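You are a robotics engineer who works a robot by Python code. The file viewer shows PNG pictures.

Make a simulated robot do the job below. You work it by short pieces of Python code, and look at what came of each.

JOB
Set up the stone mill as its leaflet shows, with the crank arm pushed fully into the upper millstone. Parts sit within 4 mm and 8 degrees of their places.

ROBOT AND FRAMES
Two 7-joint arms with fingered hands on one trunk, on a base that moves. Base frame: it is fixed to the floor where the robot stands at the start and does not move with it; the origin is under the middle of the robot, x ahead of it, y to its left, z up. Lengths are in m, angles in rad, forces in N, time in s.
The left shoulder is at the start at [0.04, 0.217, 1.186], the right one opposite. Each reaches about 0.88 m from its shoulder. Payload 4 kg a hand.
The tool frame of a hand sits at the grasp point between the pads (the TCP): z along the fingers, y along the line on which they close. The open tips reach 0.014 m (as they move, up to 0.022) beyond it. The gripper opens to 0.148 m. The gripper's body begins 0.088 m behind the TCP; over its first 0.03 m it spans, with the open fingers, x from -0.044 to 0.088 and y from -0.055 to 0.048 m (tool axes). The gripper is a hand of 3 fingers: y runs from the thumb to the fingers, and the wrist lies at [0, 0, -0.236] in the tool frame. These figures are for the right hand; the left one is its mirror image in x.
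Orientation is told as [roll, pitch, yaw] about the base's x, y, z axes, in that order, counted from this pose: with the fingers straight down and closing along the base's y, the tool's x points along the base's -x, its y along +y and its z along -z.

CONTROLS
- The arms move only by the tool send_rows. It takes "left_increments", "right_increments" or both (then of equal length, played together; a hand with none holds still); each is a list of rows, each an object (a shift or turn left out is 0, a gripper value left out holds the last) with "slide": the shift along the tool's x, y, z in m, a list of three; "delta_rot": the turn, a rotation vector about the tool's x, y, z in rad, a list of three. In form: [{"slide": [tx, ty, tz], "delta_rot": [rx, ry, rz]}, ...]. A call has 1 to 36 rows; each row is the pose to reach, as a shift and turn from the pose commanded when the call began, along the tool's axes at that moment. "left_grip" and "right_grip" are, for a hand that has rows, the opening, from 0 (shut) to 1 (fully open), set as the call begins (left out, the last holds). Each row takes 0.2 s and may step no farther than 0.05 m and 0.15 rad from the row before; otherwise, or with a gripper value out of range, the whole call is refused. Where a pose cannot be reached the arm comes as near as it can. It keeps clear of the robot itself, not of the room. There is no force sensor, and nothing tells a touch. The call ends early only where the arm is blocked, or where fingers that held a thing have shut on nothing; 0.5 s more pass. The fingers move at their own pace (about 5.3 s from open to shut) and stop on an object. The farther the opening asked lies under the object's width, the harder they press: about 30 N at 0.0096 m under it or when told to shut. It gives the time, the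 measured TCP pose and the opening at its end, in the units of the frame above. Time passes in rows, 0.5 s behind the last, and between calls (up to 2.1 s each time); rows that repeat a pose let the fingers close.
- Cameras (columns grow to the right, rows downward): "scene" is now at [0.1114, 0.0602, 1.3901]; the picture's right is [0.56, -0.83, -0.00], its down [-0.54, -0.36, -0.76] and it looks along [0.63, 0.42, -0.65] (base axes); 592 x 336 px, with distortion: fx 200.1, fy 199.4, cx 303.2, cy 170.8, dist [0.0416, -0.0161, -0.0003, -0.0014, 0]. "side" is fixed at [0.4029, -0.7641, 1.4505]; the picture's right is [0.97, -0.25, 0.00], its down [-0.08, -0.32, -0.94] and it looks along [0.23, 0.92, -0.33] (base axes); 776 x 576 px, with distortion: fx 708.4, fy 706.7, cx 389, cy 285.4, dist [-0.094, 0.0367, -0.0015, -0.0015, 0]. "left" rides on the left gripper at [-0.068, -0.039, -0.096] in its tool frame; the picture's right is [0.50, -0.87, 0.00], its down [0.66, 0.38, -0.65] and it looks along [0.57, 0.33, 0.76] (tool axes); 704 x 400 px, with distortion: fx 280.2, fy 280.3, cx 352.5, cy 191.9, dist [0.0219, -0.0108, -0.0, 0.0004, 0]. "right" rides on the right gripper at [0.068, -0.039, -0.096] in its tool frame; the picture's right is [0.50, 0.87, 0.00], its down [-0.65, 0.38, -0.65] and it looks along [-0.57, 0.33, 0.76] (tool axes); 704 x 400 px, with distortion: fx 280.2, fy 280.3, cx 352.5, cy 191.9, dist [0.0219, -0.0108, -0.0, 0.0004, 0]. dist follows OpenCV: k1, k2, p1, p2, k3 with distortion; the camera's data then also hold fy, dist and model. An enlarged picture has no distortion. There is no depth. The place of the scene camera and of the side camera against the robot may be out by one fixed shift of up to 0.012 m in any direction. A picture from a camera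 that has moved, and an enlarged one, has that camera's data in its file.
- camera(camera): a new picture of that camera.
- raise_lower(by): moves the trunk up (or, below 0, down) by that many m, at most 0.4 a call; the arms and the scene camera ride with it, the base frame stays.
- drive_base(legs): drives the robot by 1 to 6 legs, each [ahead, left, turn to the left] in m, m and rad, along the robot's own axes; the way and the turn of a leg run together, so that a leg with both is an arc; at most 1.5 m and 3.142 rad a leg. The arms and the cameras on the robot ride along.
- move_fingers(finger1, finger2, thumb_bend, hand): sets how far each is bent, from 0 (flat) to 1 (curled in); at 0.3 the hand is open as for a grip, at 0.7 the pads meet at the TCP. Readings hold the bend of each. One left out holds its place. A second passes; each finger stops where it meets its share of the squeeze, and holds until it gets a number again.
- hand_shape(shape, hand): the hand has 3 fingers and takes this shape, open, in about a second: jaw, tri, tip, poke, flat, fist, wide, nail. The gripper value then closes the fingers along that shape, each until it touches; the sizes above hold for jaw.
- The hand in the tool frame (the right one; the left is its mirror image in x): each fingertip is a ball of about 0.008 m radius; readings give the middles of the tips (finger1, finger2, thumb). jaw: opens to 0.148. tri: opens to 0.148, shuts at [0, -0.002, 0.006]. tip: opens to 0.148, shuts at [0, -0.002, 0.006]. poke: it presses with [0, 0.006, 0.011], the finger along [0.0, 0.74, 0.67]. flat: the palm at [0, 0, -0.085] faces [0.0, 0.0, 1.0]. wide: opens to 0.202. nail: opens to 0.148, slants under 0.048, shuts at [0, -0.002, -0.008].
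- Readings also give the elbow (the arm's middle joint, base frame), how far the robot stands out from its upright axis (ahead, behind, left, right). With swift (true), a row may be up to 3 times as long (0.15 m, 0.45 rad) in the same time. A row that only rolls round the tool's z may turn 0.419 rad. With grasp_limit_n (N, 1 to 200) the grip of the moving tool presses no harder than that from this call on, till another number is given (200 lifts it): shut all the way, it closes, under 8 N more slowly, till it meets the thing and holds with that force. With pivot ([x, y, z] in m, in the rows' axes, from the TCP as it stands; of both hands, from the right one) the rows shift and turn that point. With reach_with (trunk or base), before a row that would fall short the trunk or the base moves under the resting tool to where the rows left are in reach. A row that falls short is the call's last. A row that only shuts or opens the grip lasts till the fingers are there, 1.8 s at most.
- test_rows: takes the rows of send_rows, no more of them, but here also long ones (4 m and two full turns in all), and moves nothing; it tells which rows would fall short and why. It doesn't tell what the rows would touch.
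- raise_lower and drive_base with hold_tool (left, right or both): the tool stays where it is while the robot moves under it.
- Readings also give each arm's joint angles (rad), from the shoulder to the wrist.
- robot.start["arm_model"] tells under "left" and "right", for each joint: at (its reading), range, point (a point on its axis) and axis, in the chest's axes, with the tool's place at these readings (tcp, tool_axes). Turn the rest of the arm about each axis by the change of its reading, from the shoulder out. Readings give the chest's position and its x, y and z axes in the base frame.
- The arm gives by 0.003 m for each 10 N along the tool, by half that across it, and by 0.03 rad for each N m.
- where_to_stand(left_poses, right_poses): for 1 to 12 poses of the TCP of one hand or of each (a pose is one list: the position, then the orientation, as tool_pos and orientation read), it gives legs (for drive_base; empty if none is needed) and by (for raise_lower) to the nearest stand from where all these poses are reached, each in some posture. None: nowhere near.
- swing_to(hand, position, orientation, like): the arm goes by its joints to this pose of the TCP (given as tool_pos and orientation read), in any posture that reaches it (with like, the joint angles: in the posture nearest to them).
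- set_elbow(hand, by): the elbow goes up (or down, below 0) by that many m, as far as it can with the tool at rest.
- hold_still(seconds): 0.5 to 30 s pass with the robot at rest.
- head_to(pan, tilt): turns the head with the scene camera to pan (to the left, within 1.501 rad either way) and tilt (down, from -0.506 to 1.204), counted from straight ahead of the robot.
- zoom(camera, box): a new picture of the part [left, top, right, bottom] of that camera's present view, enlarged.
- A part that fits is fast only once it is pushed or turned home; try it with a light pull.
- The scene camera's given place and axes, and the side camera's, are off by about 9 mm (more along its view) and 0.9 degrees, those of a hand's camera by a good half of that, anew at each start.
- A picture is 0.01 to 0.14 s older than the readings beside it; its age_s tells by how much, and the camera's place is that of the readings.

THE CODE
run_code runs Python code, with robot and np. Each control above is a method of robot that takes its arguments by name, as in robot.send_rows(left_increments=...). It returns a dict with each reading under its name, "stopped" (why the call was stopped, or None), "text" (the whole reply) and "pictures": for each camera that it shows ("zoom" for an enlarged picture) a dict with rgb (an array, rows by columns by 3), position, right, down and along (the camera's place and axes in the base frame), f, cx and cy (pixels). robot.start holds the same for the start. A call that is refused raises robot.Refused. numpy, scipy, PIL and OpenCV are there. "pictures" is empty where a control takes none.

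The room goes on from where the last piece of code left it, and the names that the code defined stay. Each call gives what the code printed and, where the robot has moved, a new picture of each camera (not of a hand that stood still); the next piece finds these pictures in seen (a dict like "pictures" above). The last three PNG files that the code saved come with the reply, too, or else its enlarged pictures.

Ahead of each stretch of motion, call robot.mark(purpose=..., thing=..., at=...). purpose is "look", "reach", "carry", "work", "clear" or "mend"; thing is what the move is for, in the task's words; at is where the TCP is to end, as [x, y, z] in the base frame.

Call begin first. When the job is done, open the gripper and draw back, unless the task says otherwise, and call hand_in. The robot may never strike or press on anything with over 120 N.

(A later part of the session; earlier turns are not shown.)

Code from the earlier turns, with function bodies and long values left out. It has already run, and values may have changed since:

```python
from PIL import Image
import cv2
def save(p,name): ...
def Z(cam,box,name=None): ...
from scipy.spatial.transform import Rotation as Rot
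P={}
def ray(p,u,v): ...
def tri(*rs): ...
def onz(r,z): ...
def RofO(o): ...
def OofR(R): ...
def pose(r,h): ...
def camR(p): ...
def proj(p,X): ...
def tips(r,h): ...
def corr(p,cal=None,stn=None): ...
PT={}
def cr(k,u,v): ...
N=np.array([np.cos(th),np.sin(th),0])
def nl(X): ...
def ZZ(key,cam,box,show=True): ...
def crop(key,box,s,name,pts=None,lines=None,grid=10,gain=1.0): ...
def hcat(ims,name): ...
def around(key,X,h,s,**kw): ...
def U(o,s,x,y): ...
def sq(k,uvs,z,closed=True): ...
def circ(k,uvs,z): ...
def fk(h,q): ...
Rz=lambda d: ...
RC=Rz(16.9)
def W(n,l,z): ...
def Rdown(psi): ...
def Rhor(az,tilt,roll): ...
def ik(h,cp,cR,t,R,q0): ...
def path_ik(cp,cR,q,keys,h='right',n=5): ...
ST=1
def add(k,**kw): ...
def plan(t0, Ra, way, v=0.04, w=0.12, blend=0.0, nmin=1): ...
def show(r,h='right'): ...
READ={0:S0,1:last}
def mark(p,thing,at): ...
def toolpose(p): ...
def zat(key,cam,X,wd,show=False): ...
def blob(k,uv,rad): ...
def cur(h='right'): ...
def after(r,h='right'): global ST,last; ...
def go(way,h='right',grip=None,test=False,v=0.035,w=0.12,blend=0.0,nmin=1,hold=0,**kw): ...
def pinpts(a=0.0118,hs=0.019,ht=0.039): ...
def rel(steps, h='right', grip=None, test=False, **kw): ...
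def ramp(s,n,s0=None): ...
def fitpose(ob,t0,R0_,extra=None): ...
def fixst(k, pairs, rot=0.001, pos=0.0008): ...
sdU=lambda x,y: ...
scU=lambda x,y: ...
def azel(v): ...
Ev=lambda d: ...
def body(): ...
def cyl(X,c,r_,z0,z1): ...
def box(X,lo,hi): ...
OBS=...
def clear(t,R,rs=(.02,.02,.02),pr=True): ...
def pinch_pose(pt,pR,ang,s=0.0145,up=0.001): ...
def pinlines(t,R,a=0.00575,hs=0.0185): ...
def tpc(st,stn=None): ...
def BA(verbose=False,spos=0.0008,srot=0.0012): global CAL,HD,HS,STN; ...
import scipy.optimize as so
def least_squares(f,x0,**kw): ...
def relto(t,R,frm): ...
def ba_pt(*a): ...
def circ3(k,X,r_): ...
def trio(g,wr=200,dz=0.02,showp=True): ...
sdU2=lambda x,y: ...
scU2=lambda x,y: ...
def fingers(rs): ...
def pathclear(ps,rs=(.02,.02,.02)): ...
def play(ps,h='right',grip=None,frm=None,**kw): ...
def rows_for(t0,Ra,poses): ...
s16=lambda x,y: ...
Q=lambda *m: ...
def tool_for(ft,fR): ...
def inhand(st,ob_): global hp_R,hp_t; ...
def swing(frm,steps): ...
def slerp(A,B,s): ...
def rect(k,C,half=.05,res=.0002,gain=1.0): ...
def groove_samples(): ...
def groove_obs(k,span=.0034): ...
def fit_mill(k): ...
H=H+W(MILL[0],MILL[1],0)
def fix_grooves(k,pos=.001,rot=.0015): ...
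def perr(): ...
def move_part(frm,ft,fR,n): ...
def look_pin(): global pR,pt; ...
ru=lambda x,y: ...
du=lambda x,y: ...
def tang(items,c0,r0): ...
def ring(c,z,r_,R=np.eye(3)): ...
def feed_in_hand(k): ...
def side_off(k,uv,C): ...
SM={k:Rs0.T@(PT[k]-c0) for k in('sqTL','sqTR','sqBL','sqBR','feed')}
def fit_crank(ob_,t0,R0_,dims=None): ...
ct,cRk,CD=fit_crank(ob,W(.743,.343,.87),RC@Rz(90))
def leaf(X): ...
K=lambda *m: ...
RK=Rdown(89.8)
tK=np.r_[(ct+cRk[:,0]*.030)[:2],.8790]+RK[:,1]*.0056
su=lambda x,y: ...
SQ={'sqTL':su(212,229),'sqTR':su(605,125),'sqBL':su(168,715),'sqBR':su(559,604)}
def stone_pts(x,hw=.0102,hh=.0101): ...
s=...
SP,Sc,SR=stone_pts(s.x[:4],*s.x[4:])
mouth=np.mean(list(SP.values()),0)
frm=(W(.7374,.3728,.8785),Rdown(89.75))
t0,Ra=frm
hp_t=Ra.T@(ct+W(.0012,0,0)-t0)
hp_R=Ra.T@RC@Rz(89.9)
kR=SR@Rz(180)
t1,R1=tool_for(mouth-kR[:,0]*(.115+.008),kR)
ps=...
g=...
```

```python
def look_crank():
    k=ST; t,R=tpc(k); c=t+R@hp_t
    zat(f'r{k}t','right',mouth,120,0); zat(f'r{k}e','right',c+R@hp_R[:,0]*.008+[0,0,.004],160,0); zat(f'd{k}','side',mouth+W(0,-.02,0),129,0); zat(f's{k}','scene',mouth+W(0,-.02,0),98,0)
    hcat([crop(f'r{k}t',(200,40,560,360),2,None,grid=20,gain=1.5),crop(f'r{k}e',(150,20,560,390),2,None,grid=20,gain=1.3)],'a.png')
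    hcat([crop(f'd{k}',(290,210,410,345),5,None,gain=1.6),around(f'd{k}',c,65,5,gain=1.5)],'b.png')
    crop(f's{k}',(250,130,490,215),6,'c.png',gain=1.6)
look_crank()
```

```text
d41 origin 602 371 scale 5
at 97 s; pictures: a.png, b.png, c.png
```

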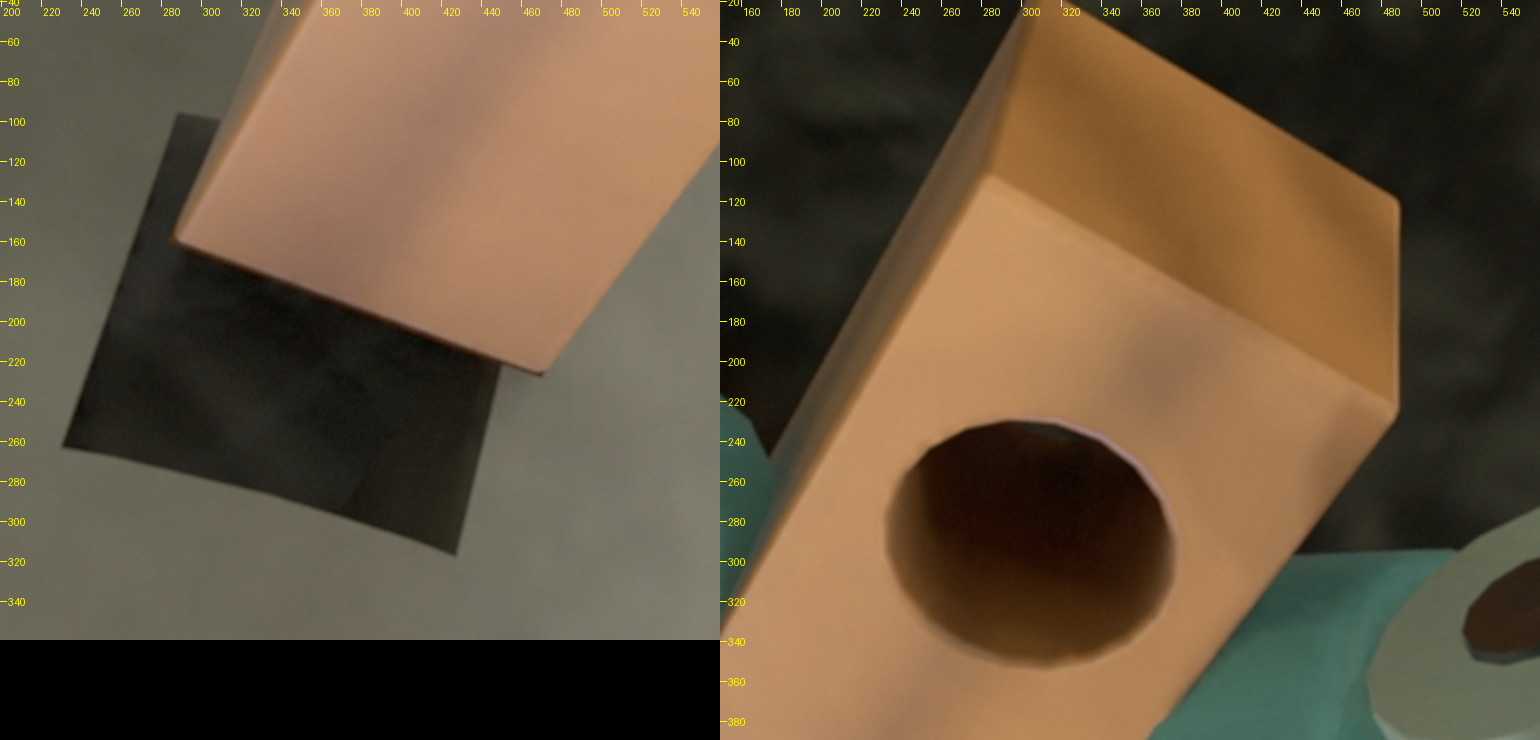

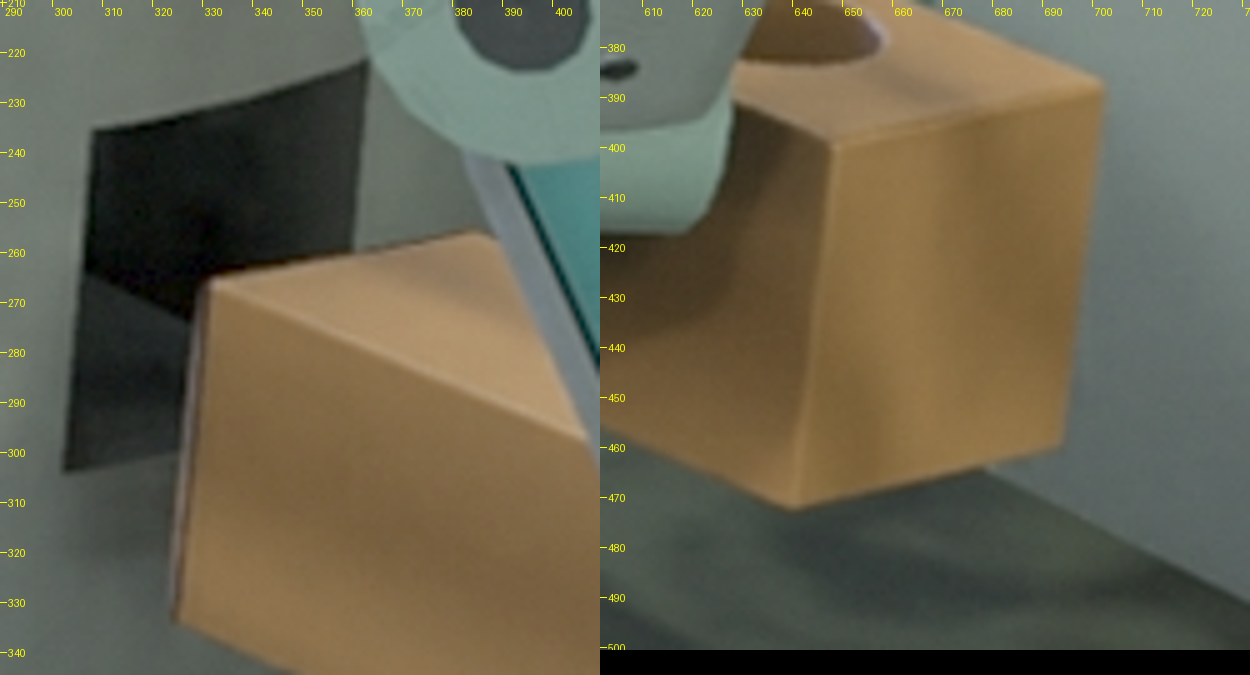

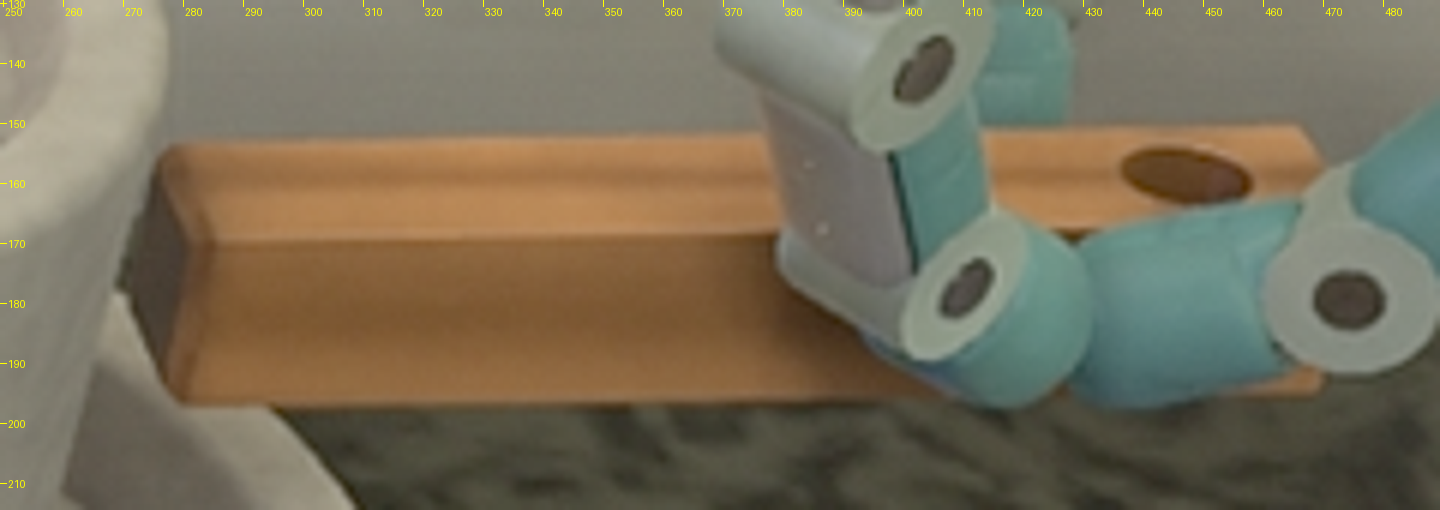

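```python
tu=lambda x,y:U((200,40),2,x,y); eu=lambda x,y:U((150,20),2,x-720,y); d1=lambda x,y:U((290,210),5,x,y); d2=lambda x,y:U((602,371),5,x-600,y)
fixst('r41t',[('r41t',SP['sqBR'],tu(178,112)),('r41t',SP['sqTR'],tu(61,446)),('r41t',SP['sqTL'],tu(457,557))],pos=.001)
CD=np.array([.1138,.0098,.0098])
def crank_fit(st,ob_):
    global hp_t,hp_R,ct,cRk
    t,R=tpc(st); ct,cRk=fitpose([(k,np.array(m)*CD,uv) for k,m,uv in ob_],t+R@hp_t,R@hp_R); hp_t=R.T@(ct-t); hp_R=R.T@cRk
    print('tool',nl(t),'tip vs mouth',nl(K(1,0,0)-mouth)*1000,'end vs mouth',nl(ct-mouth)*1000,'turn needed',np.degrees(nl(Rot.from_matrix(kR@cRk.T).as_rotvec())))
    for X in np.array(READ[st]['right_fingertips']): print(' tip in crank frame',hp_R.T@(X-hp_t)*1000)
crank_fit(41,[('r41t',(1,-1,1),tu(170,238)),('r41t',(1,1,1),tu(545,373)),('r41e',(0,-1,1),eu(986,170)),('r41e',(0,1,1),eu(1401,413)),('r41e',(0,1,-1),eu(1401,200)),
('d41',(1,1,1),d1(211,279)),('d41',(1,-1,1),d1(480,229)),('d41',(1,1,-1),d1(180,626)),('d41',(0,1,1),d2(833,146)),('d41',(0,-1,1),d2(1106,80)),('d41',(0,1,-1),d2(792,513)),('d41',(0,-1,-1),d2(1062,446))])
```

```text
('right', 41) shift nl mm [ 0.9669 -0.1384 -0.3197] res [-0.3  0.1 -0.2  0.4  0.4 -0.7]
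res [ 2.2  0.6 -4.  -0.4  1.2  2.  -0.3 -1.6  0.4 -0.4 -1.2  0.6 -2.3  0.9 -1.6 -1.   1.6 -0.5  1.3  0.9  1.1 -0.5  1.2  0.4]
tool [ 0.9304 -0.1646  0.9967] tip vs mouth [-1.0273 -9.989  -5.7244] end vs mouth [  -0.9511 -123.6143    0.5775] turn needed [ 3.1829 -3.8542  0.3148]
 tip in crank frame [24.4038 14.8155  4.7428]
 tip in crank frame [35.5925 15.7928  5.289 ]
 tip in crank frame [ 29.7299 -15.378    3.4148]
at 97 s; pictures: none, as the robot has not moved
```

```python
frm=tpc(41); fR=Rot.from_rotvec(W(*np.radians([.9,-.5,0]))).as_matrix()@kR
ft=mouth+W(0,-.0045,.0012)-fR[:,0]*CD[0]
mark('work','crank arm',frm[0]+W(0,.05,0))
if play(move_part(frm,ft,fR,3),frm=frm): look_crank()
```

```text
t 98.4 stopped None | nl [ 0.9307 -0.1597  0.9968] rpy [-4.35 -4.41 90.3 ] w 0.0245 bend [0.71, 0.71, 0.62] 
 q [1.471, 1.433, -1.288, 1.173, -2.276, 2.0, -0.262] elbow [ 0.6423 -0.2586  1.1912] chest [0.154, 0.1739, 1.1887] 
 tips [[0.0055, 0.0072, 0.0025], [-0.0057, 0.0082, 0.0025], [0.0002, -0.0228, 0.0062]]
 ST 42 cam-derived [ 0.9316 -0.1605  0.9968] [-4.53 -4.21 90.33]
["right joints allow a turn about the tool's z of: [3.316, -2.793]"]
d42 origin 598 361 scale 5
at 98 s; pictures: scene, right, side, a.png, b.png, c.png
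```

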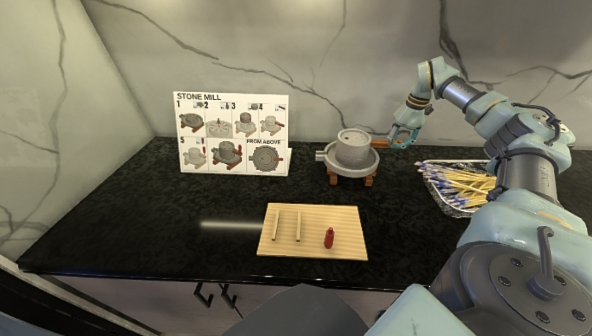

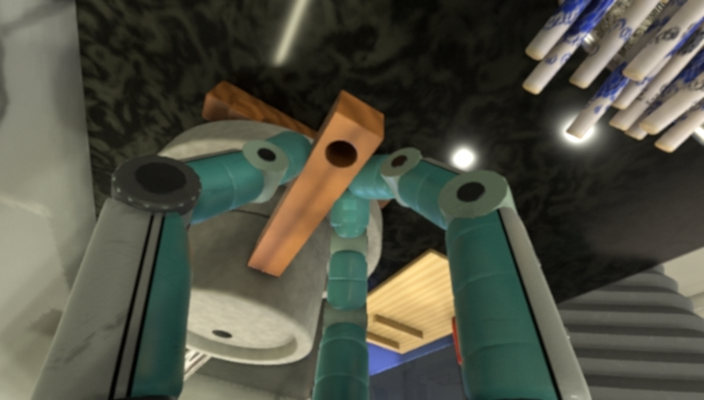

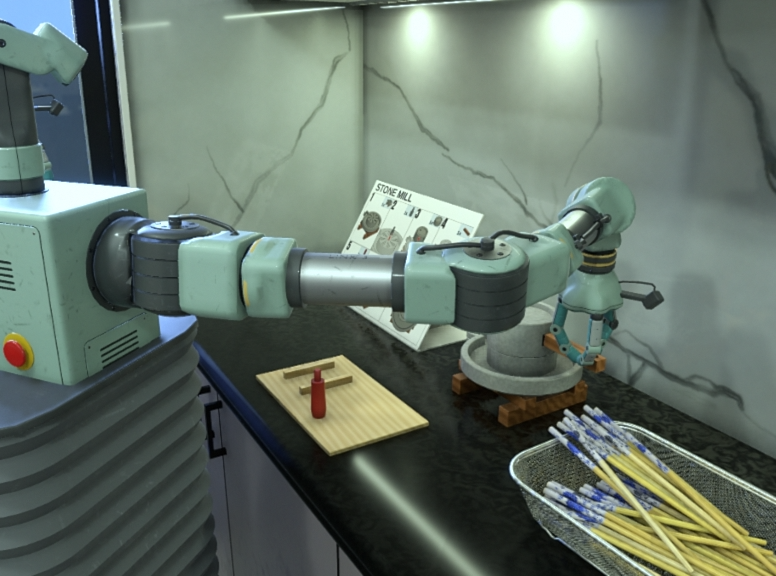

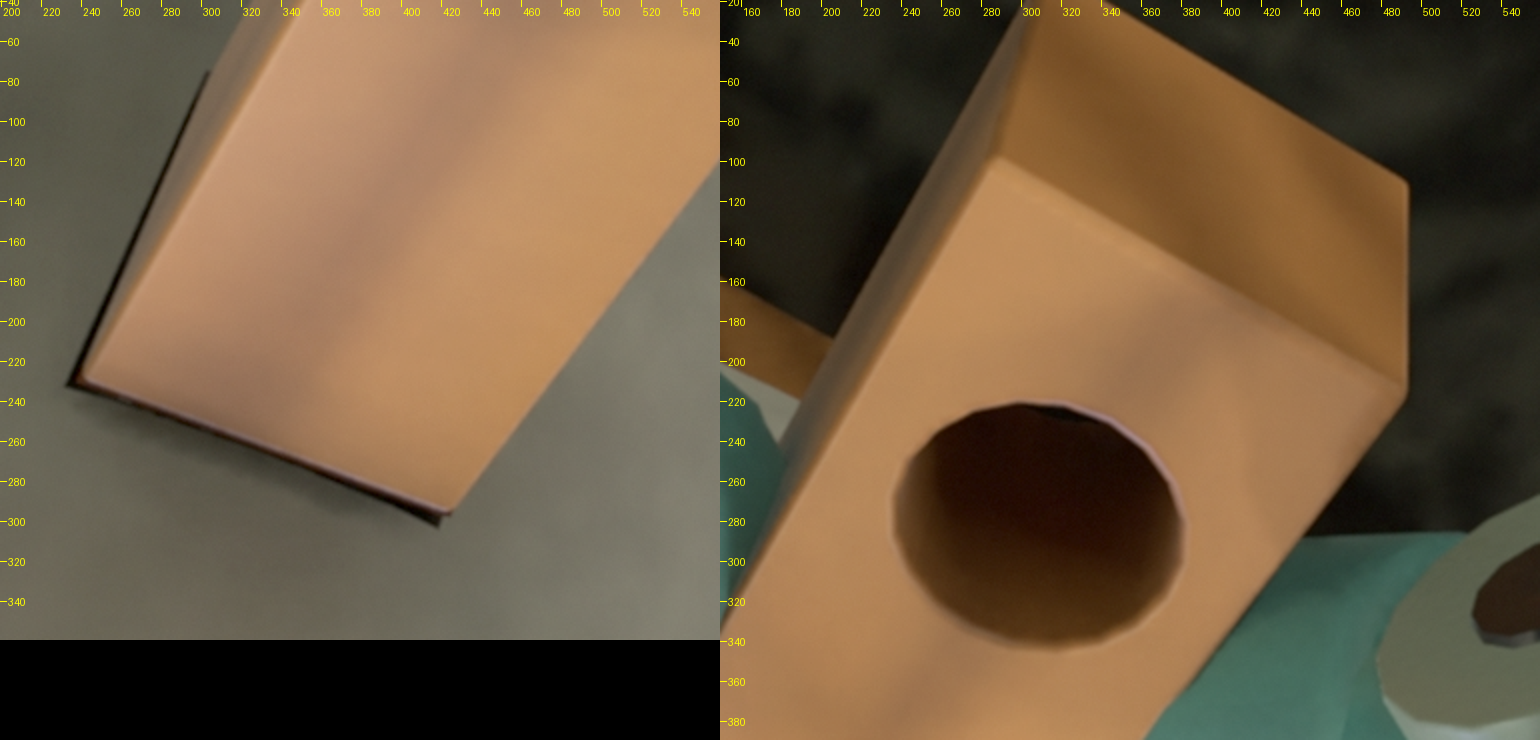

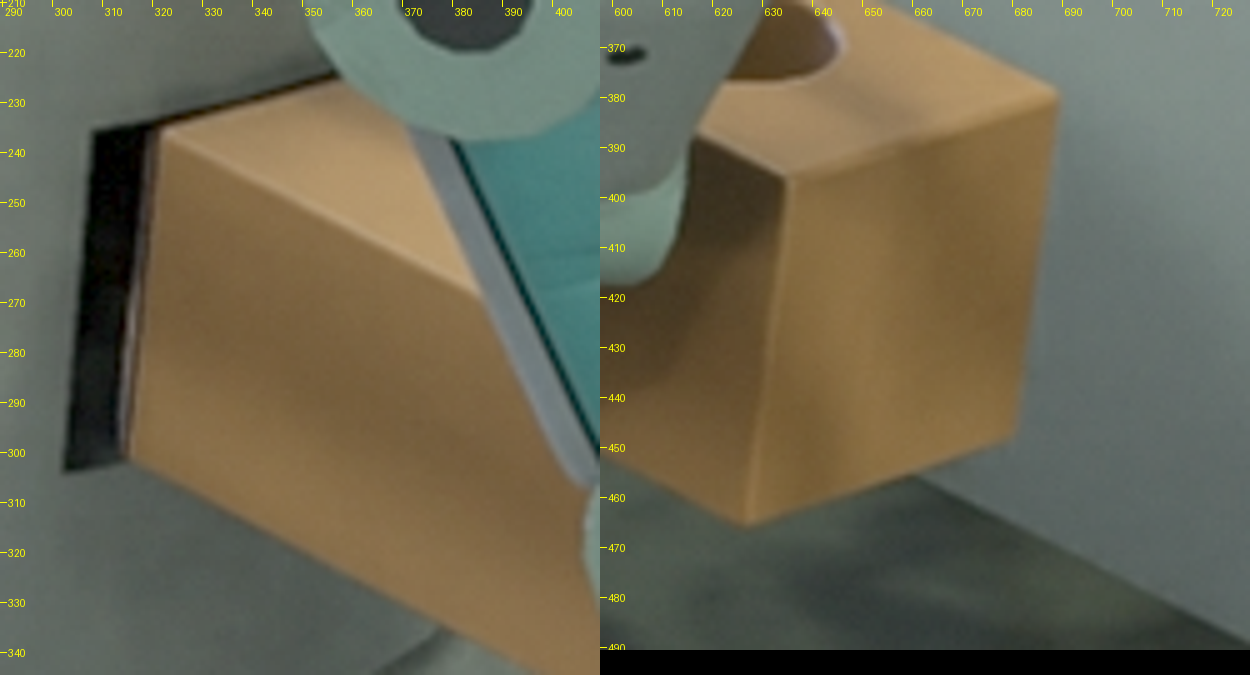

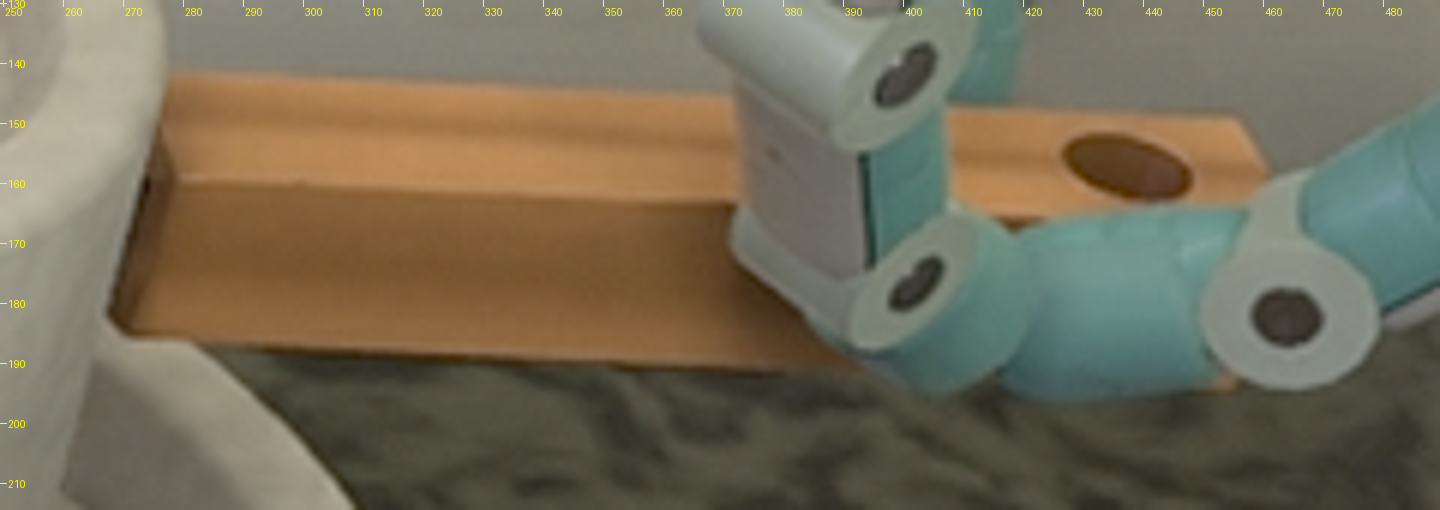

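```python
d2=lambda x,y:U((598,361),5,x-600,y)
fixst('r42t',[('r42t',SP['sqBR'],tu(206,69)),('r42t',SP['sqTR'],tu(64,386)),('r42t',SP['sqTL'],tu(440,529))],pos=.001)
crank_fit(42,[('r42t',(1,-1,1),tu(80,380)),('r42t',(1,1,1),tu(452,514)),('r42e',(0,-1,1),eu(997,154)),('r42e',(0,1,1),eu(1410,394)),('r42e',(0,1,-1),eu(1410,181)),
('d42',(1,1,1),d1(162,130)),('d42',(1,1,-1),d1(131,462)),('d42',(0,1,1),d2(787,178)),('d42',(0,-1,1),d2(1061,91)),('d42',(0,1,-1),d2(748,528)),('d42',(0,-1,-1),d2(1016,438))])
e=nl(K(1,0,0)-mouth)*1000
if abs(e[0])<1.5 and abs(e[2])<2.5:
    dz=-(e[2]-.4)*.7
    rel([(-e[0],2,dz),(-e[0],5,dz),(-e[0],9,dz),(-e[0],14,dz*.5),(-e[0],19,0),(-e[0],24,0.3)]); trio(mouth+W(0,-.02,0),wr=330,dz=0)
```

```text
('right', 42) shift nl mm [0.078  1.2319 0.7561] res [-0.1  0.8 -0.1 -0.1  0.1 -0.5]
res [ 1.9  0.2 -2.8 -0.7  0.6  1.5 -0.  -1.   0.1  0.5 -1.8  0.  -1.8 -1.4  1.8  0.7  1.3  0.4  0.9  0.2  1.3  0.1]
tool [ 0.9317 -0.1593  0.9975] tip vs mouth [ 0.1875 -3.8048  1.9449] end vs mouth [   1.0618 -117.5772   -0.4029] turn needed [-1.1861  0.6601 -0.1871]
 tip in crank frame [24.3038 14.7394  4.9432]
 tip in crank frame [35.494  15.7097  5.4701]
 tip in crank frame [ 29.6111 -15.4548   3.557 ]
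t 100.1 stopped None | nl [ 0.9309 -0.1353  0.9962] rpy [-4.35 -4.35 90.3 ] w 0.0243 bend [0.71, 0.71, 0.62] 
 q [1.468, 1.405, -1.283, 1.208, -2.283, 2.002, -0.202] elbow [ 0.6465 -0.2499  1.1889] chest [0.154, 0.174, 1.1887] 
 tips [[0.0055, 0.0072, 0.0025], [-0.0057, 0.0082, 0.0025], [0.0002, -0.0228, 0.0062]]
 ST 43 cam-derived [ 0.9315 -0.1367  0.9961] [-4.45 -4.23 90.41]
["right joints allow a turn about the tool's z of: [3.316, -2.793]"]
at 100 s; pictures: scene, right, side, r43.png, d43.png, s43.png
```

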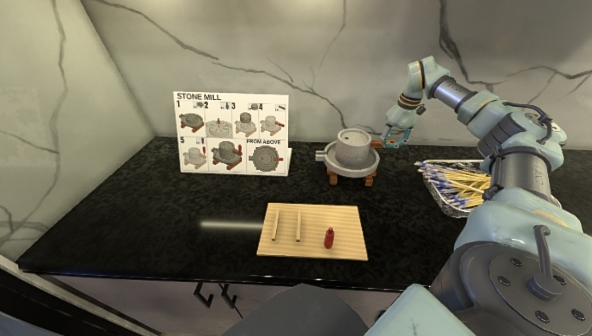

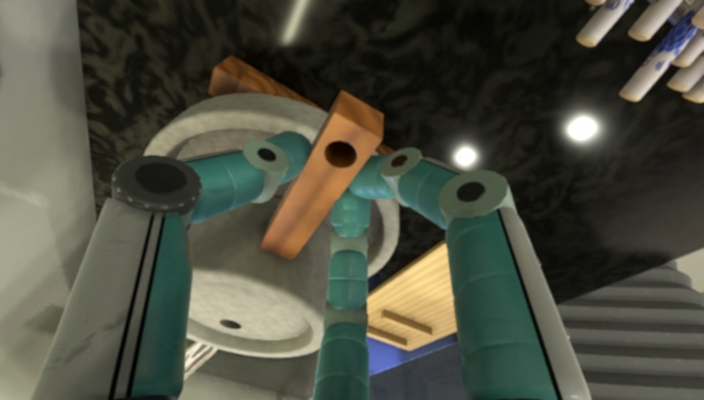

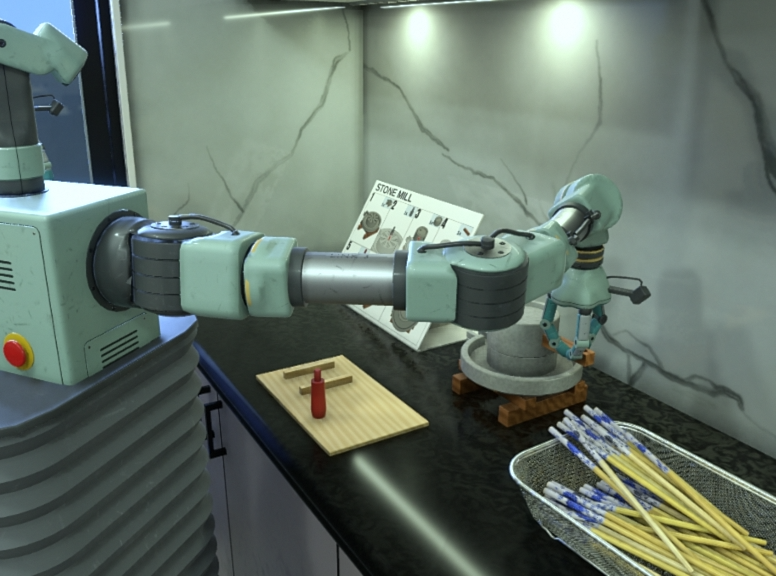

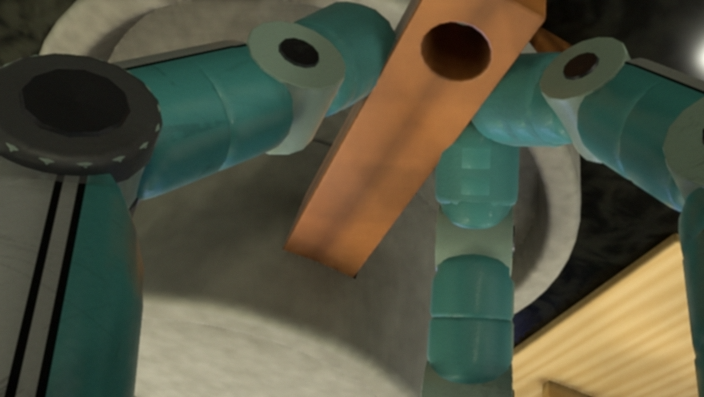

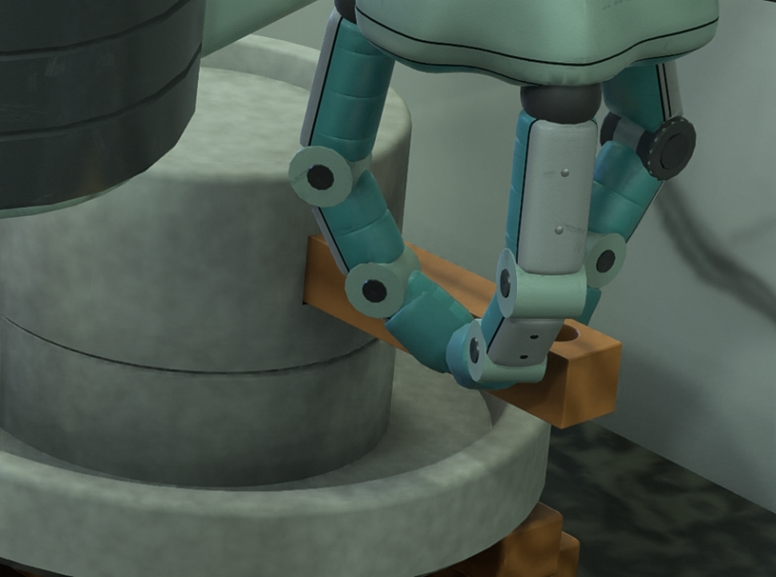

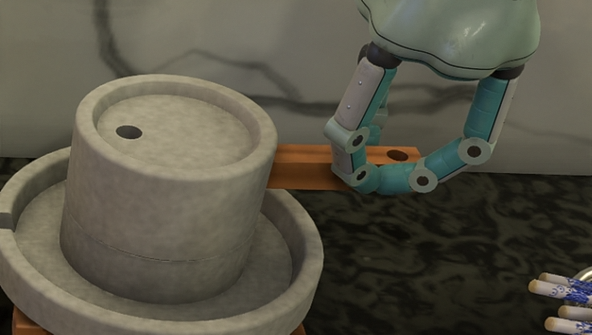

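```python
zat('s43l','scene',PT['lfFeed'],98,0)
ex=PT['lfBR']-PT['lfBL'];ex/=np.linalg.norm(ex); ey=PT['lfTR']-PT['lfBR'];ey-=ex*(ey@ex);ey/=np.linalg.norm(ey)
def rectleaf(k,res=.00022,w_=760,h_=640):
    xx,yy=np.meshgrid((np.arange(w_)-300)*res,-(np.arange(h_)-320)*res); X=PT['lfFeed']+xx[...,None]*ex+yy[...,None]*ey
    uv=proj(corr(P[k]),X.reshape(-1,3)).reshape(h_,w_,2).astype(np.float32); return Image.fromarray(cv2.remap(P[k]['rgb'],uv[...,0],uv[...,1],cv2.INTER_CUBIC))
hcat([rectleaf('s43l'),rectleaf('sd4')],'a.png')
```

```text
at 100 s; pictures: a.png
```

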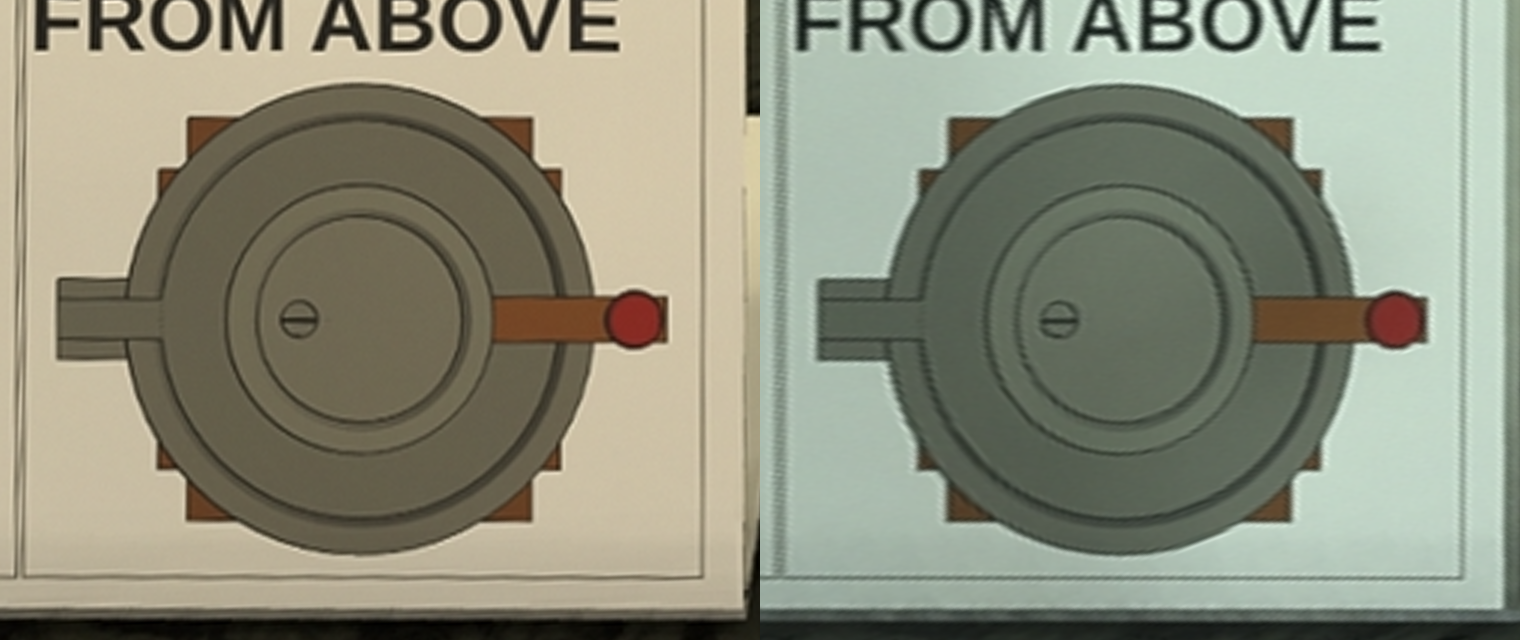

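```python
def shift(k0,k1,box):
    l,t,r_,b=box; A=cv2.cvtColor(P[k0]['rgb'],cv2.COLOR_RGB2GRAY).astype(np.float32); B=cv2.cvtColor(P[k1]['rgb'],cv2.COLOR_RGB2GRAY).astype(np.float32)
    m=cv2.matchTemplate(B,A[t:b,l:r_],cv2.TM_CCOEFF_NORMED); v,u=np.unravel_index(m.argmax(),m.shape)
    sp=lambda y:(y[0]-y[2])/(2*(y[0]-2*y[1]+y[2])) if len(y)==3 else 0
    return np.round([u+sp(m[v,max(u-1,0):u+2])-l,v+sp(m[max(v-1,0):v+2,u])-t,m.max()],2)
def crank_state():
    k=ST; trio(mouth+W(0,-.02,0),wr=330,dz=0); ZZ(f'h{k}','right',[260,70,440,172],0)
    print('stand shift px',shift('d41',f'd{k}',(500,495,590,570)),'crank end shift px',shift('d43',f'd{k}',(560,335,630,430)),'in hand px',shift('h43',f'h{k}',(300,70,490,260)))
ZZ('h43','right',[260,70,440,172],0)
rel([(0,4,.2),(0,8,.4),(0,11,.5),(0,13.5,.5),(0,15.5,.5),(0,17,.5)]); crank_state()
```

```text
t 101.6 stopped None | nl [ 0.9305 -0.1198  0.9987] rpy [-4.35 -4.35 90.24] w 0.0243 bend [0.71, 0.71, 0.62] 
 q [1.466, 1.386, -1.278, 1.229, -2.29, 2.005, -0.166] elbow [ 0.6529 -0.2427  1.1889] chest [0.1539, 0.1738, 1.1887] 
 tips [[0.0055, 0.0072, 0.0025], [-0.0049, 0.0082, 0.0024], [0.0002, -0.0228, 0.0062]]
 ST 44 cam-derived [ 0.9316 -0.1201  0.9968] [-4.39 -4.23 90.33]
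["right joints allow a turn about the tool's z of: [3.316, -2.793]"]
stand shift px [-0.13  0.06  0.96] crank end shift px [-44.08 -22.78   0.74] in hand px [ 1.88 -0.15  0.97]
at 102 s; pictures: scene, right, side, r44.png, d44.png, s44.png
```

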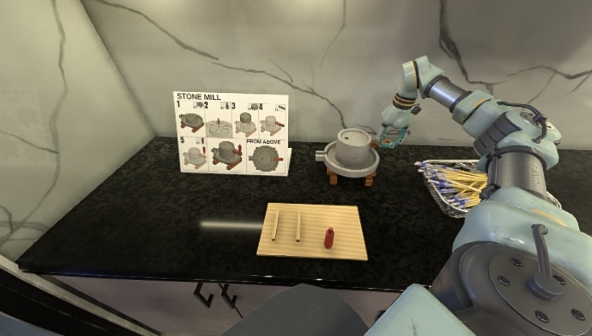

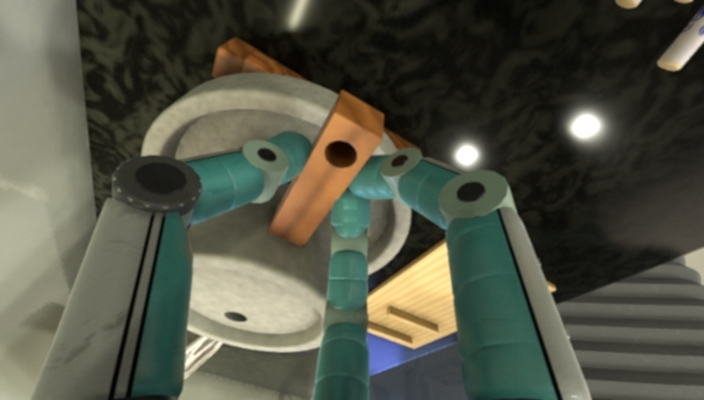

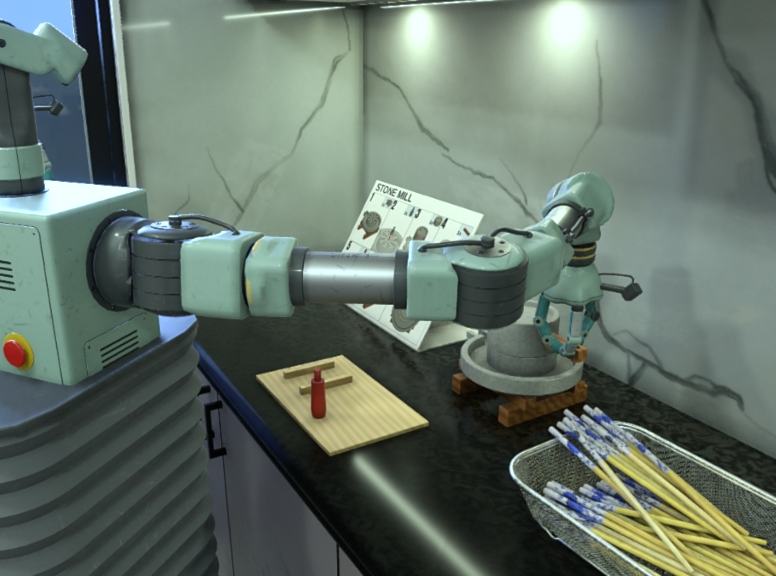

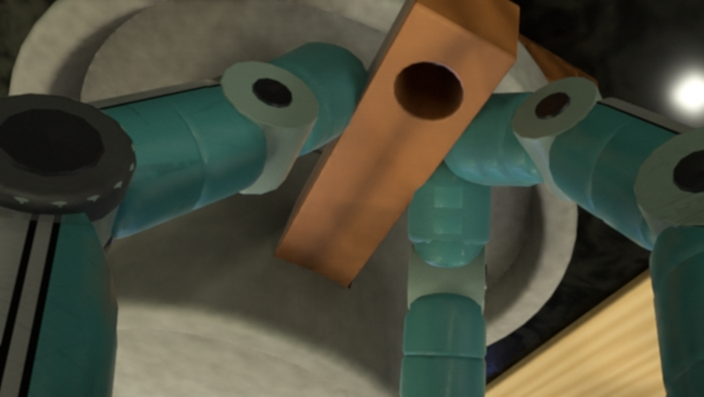

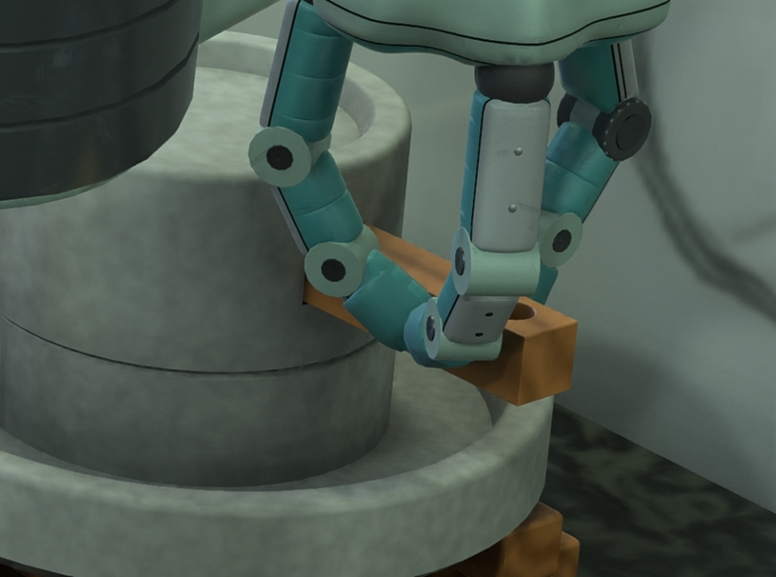

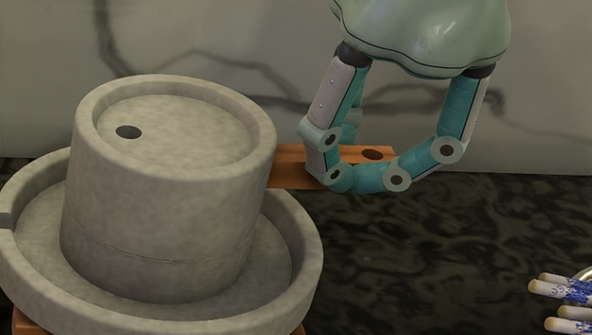

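```python
rel([(0,1.5,0),(0,3,0)]); crank_state()
print('stone shift',shift('d41','d45',(20,300,200,400)),shift('s41','s45',(60,60,290,200)))
```

```text
t 102.5 stopped None | nl [ 0.9296 -0.1193  0.9974] rpy [-4.47 -4.18 89.96] w 0.0242 bend [0.71, 0.71, 0.62] 
 q [1.468, 1.384, -1.278, 1.236, -2.293, 2.009, -0.154] elbow [ 0.6529 -0.2427  1.1889] chest [0.1546, 0.1731, 1.1896] 
 tips [[0.0073, 0.0085, 0.0018], [-0.0049, 0.0082, 0.0024], [0.0002, -0.0228, 0.0062]]
 ST 45 cam-derived [ 0.9302 -0.1205  0.998 ] [-4.44 -4.16 89.97]
["right joints allow a turn about the tool's z of: [3.316, -2.793]"]
stand shift px [-0.13  0.06  0.96] crank end shift px [-45.53 -23.85   0.73] in hand px [ 4.43 -5.29  0.97]
stone shift [ 0.05 -0.01  0.99] [ 3.06 -0.28  0.97]
at 103 s; pictures: scene, side, r45.png, d45.png, s45.png
```

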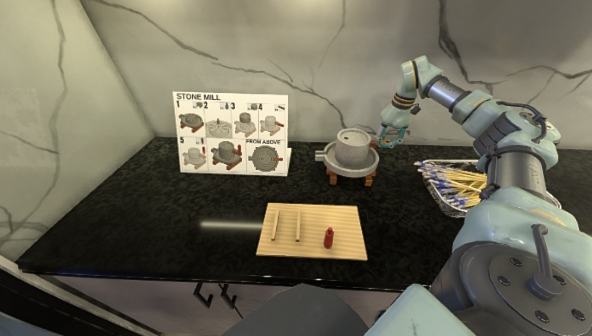

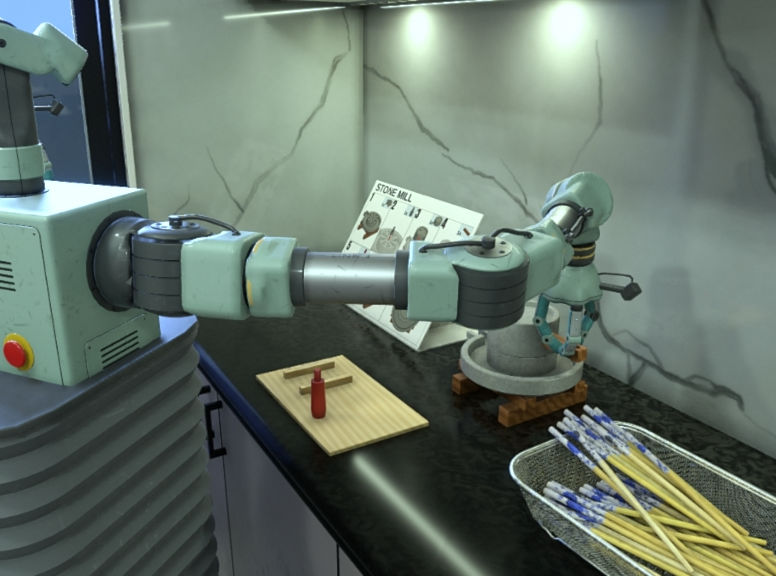

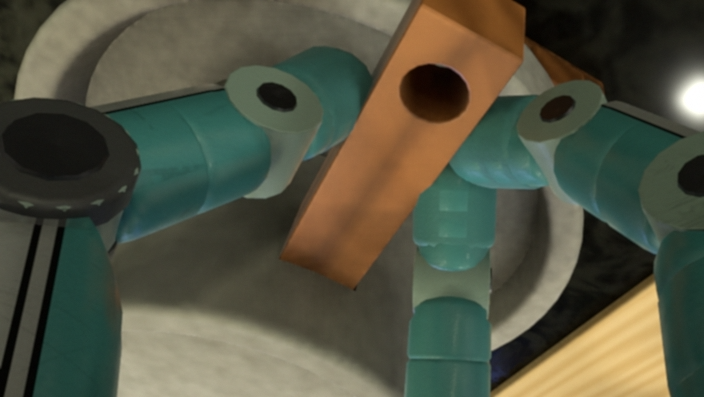

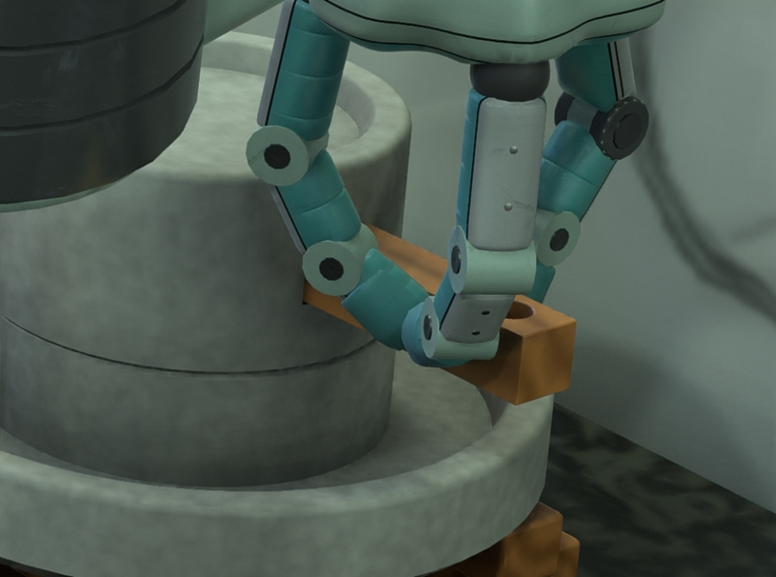

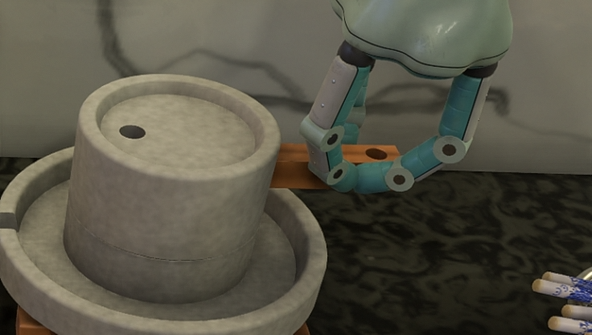

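```python
def crank_depth(k,hole_s,feed_s,corner_d):
    fd=Sc+SR@SM['feed']; fixst(f's{k}',[(f's{k}',fd,feed_s)])
    X=onz(cr(f's{k}',*hole_s),mouth[2]+.0098); o,d_=cr(f's{k}',*hole_s); X2=o+d_*((mouth-o)@N+.0003)/(d_@N)
    o,d_=cr(f'd{k}',*corner_d); X3=o+d_*((mouth-o)@N-.0095)/(d_@N)
    print('hole',nl(X-Sc)*1000,nl(X2-Sc)*1000,'end corner',nl(X3-Sc)*1000)
crank_depth(45,(377,154),(132,132.5),(515,403))
rel([(0,-3,0),(0,-6.5,0)]); crank_state()
print('stone shift',shift('d41','d46',(20,215,230,300)))
```

```text
('scene', 45) shift nl mm [0.3174 0.097  0.4834] res [-0.  -0.3]
hole [   3.6012 -123.9376   39.8   ] [   0.5527 -122.5914   41.7277] end corner [  -9.2473 -137.8297   21.8424]
t 104.1 stopped None | nl [ 0.929  -0.1231  1.    ] rpy [-4.41 -4.47 90.3 ] w 0.0241 bend [0.71, 0.71, 0.62] 
 q [1.468, 1.393, -1.278, 1.23, -2.29, 2.009, -0.173] elbow [ 0.6525 -0.2464  1.1894] chest [0.1557, 0.1734, 1.1888] 
 tips [[0.0059, 0.0078, 0.0019], [-0.0056, 0.0081, 0.0016], [0.0002, -0.0228, 0.0062]]
 ST 46 cam-derived [ 0.9314 -0.1239  0.9988] [-4.48 -4.38 90.39]
["right joints allow a turn about the tool's z of: [3.491, -2.793]"]
stand shift px [-0.12  0.06  0.96] crank end shift px [-36.91 -26.35   0.81] in hand px [0.95 0.13 0.98]
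stone shift [0.85 0.93 0.95]
at 104 s; pictures: scene, right, side, r46.png, d46.png, s46.png
```

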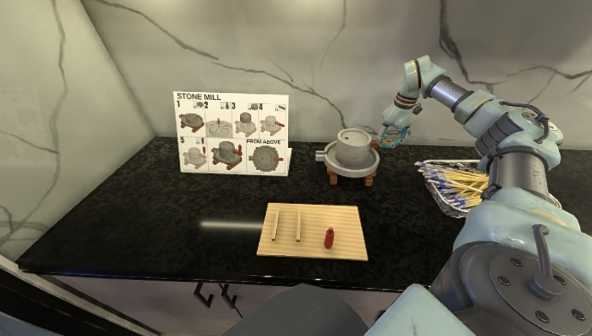

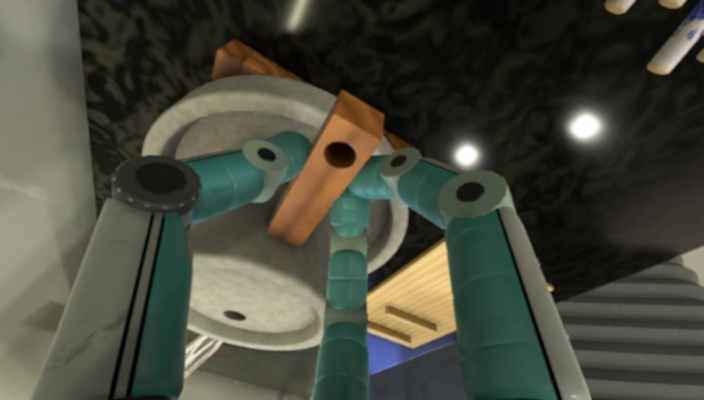

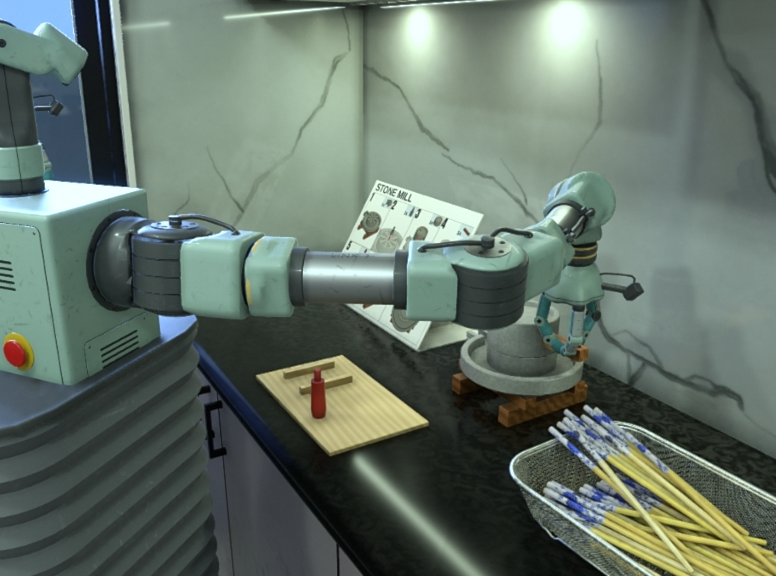

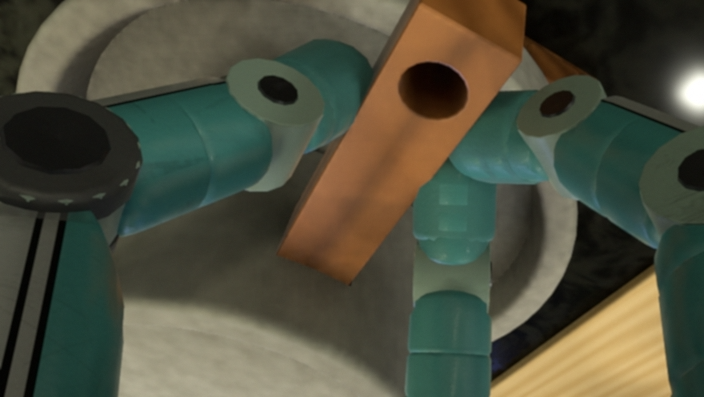

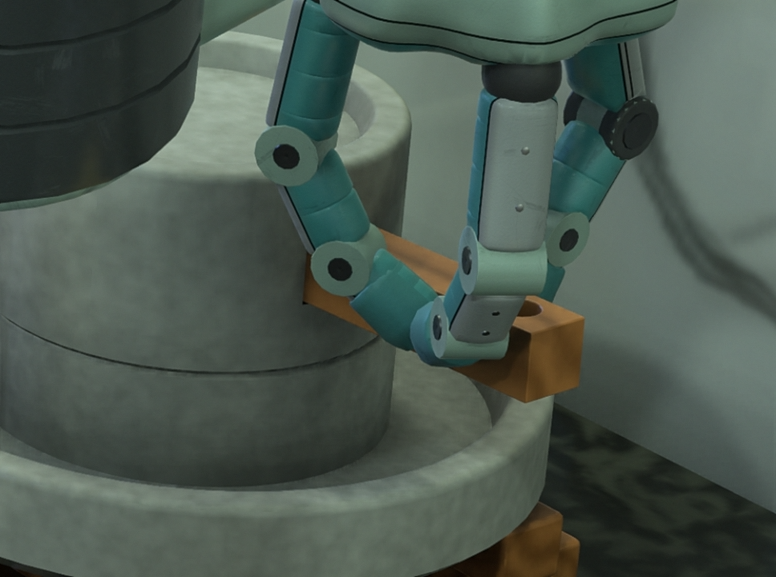

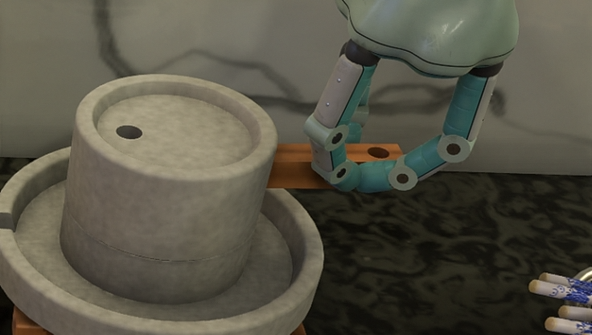

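```python
rel([(0,2,-1.5),(0,4.5,-2.4),(0,7,-2.6),(0,9.5,-2.6)]); crank_state()
print('stone shift',shift('d41','d47',(20,215,230,300)))
```

```text
t 105.2 stopped None | nl [ 0.9291 -0.1195  0.9963] rpy [-4.53 -4.18 90.01] w 0.0241 bend [0.71, 0.71, 0.62] 
 q [1.461, 1.384, -1.276, 1.237, -2.292, 2.004, -0.148] elbow [ 0.6516 -0.2443  1.1875] chest [0.154, 0.173, 1.1891] 
 tips [[0.0066, 0.0078, 0.0017], [-0.0051, 0.0078, 0.0017], [0.0002, -0.0228, 0.0062]]
 ST 47 cam-derived [ 0.9313 -0.1188  0.9962] [-4.59 -4.15 89.9 ]
["right joints allow a turn about the tool's z of: [3.316, -2.793]"]
stand shift px [-0.13  0.06  0.96] crank end shift px [-46.17 -18.19   0.71] in hand px [ 2.17 -6.43  0.98]
stone shift [0.77 0.95 0.94]
at 105 s; pictures: scene, right, side, r47.png, d47.png, s47.png
```

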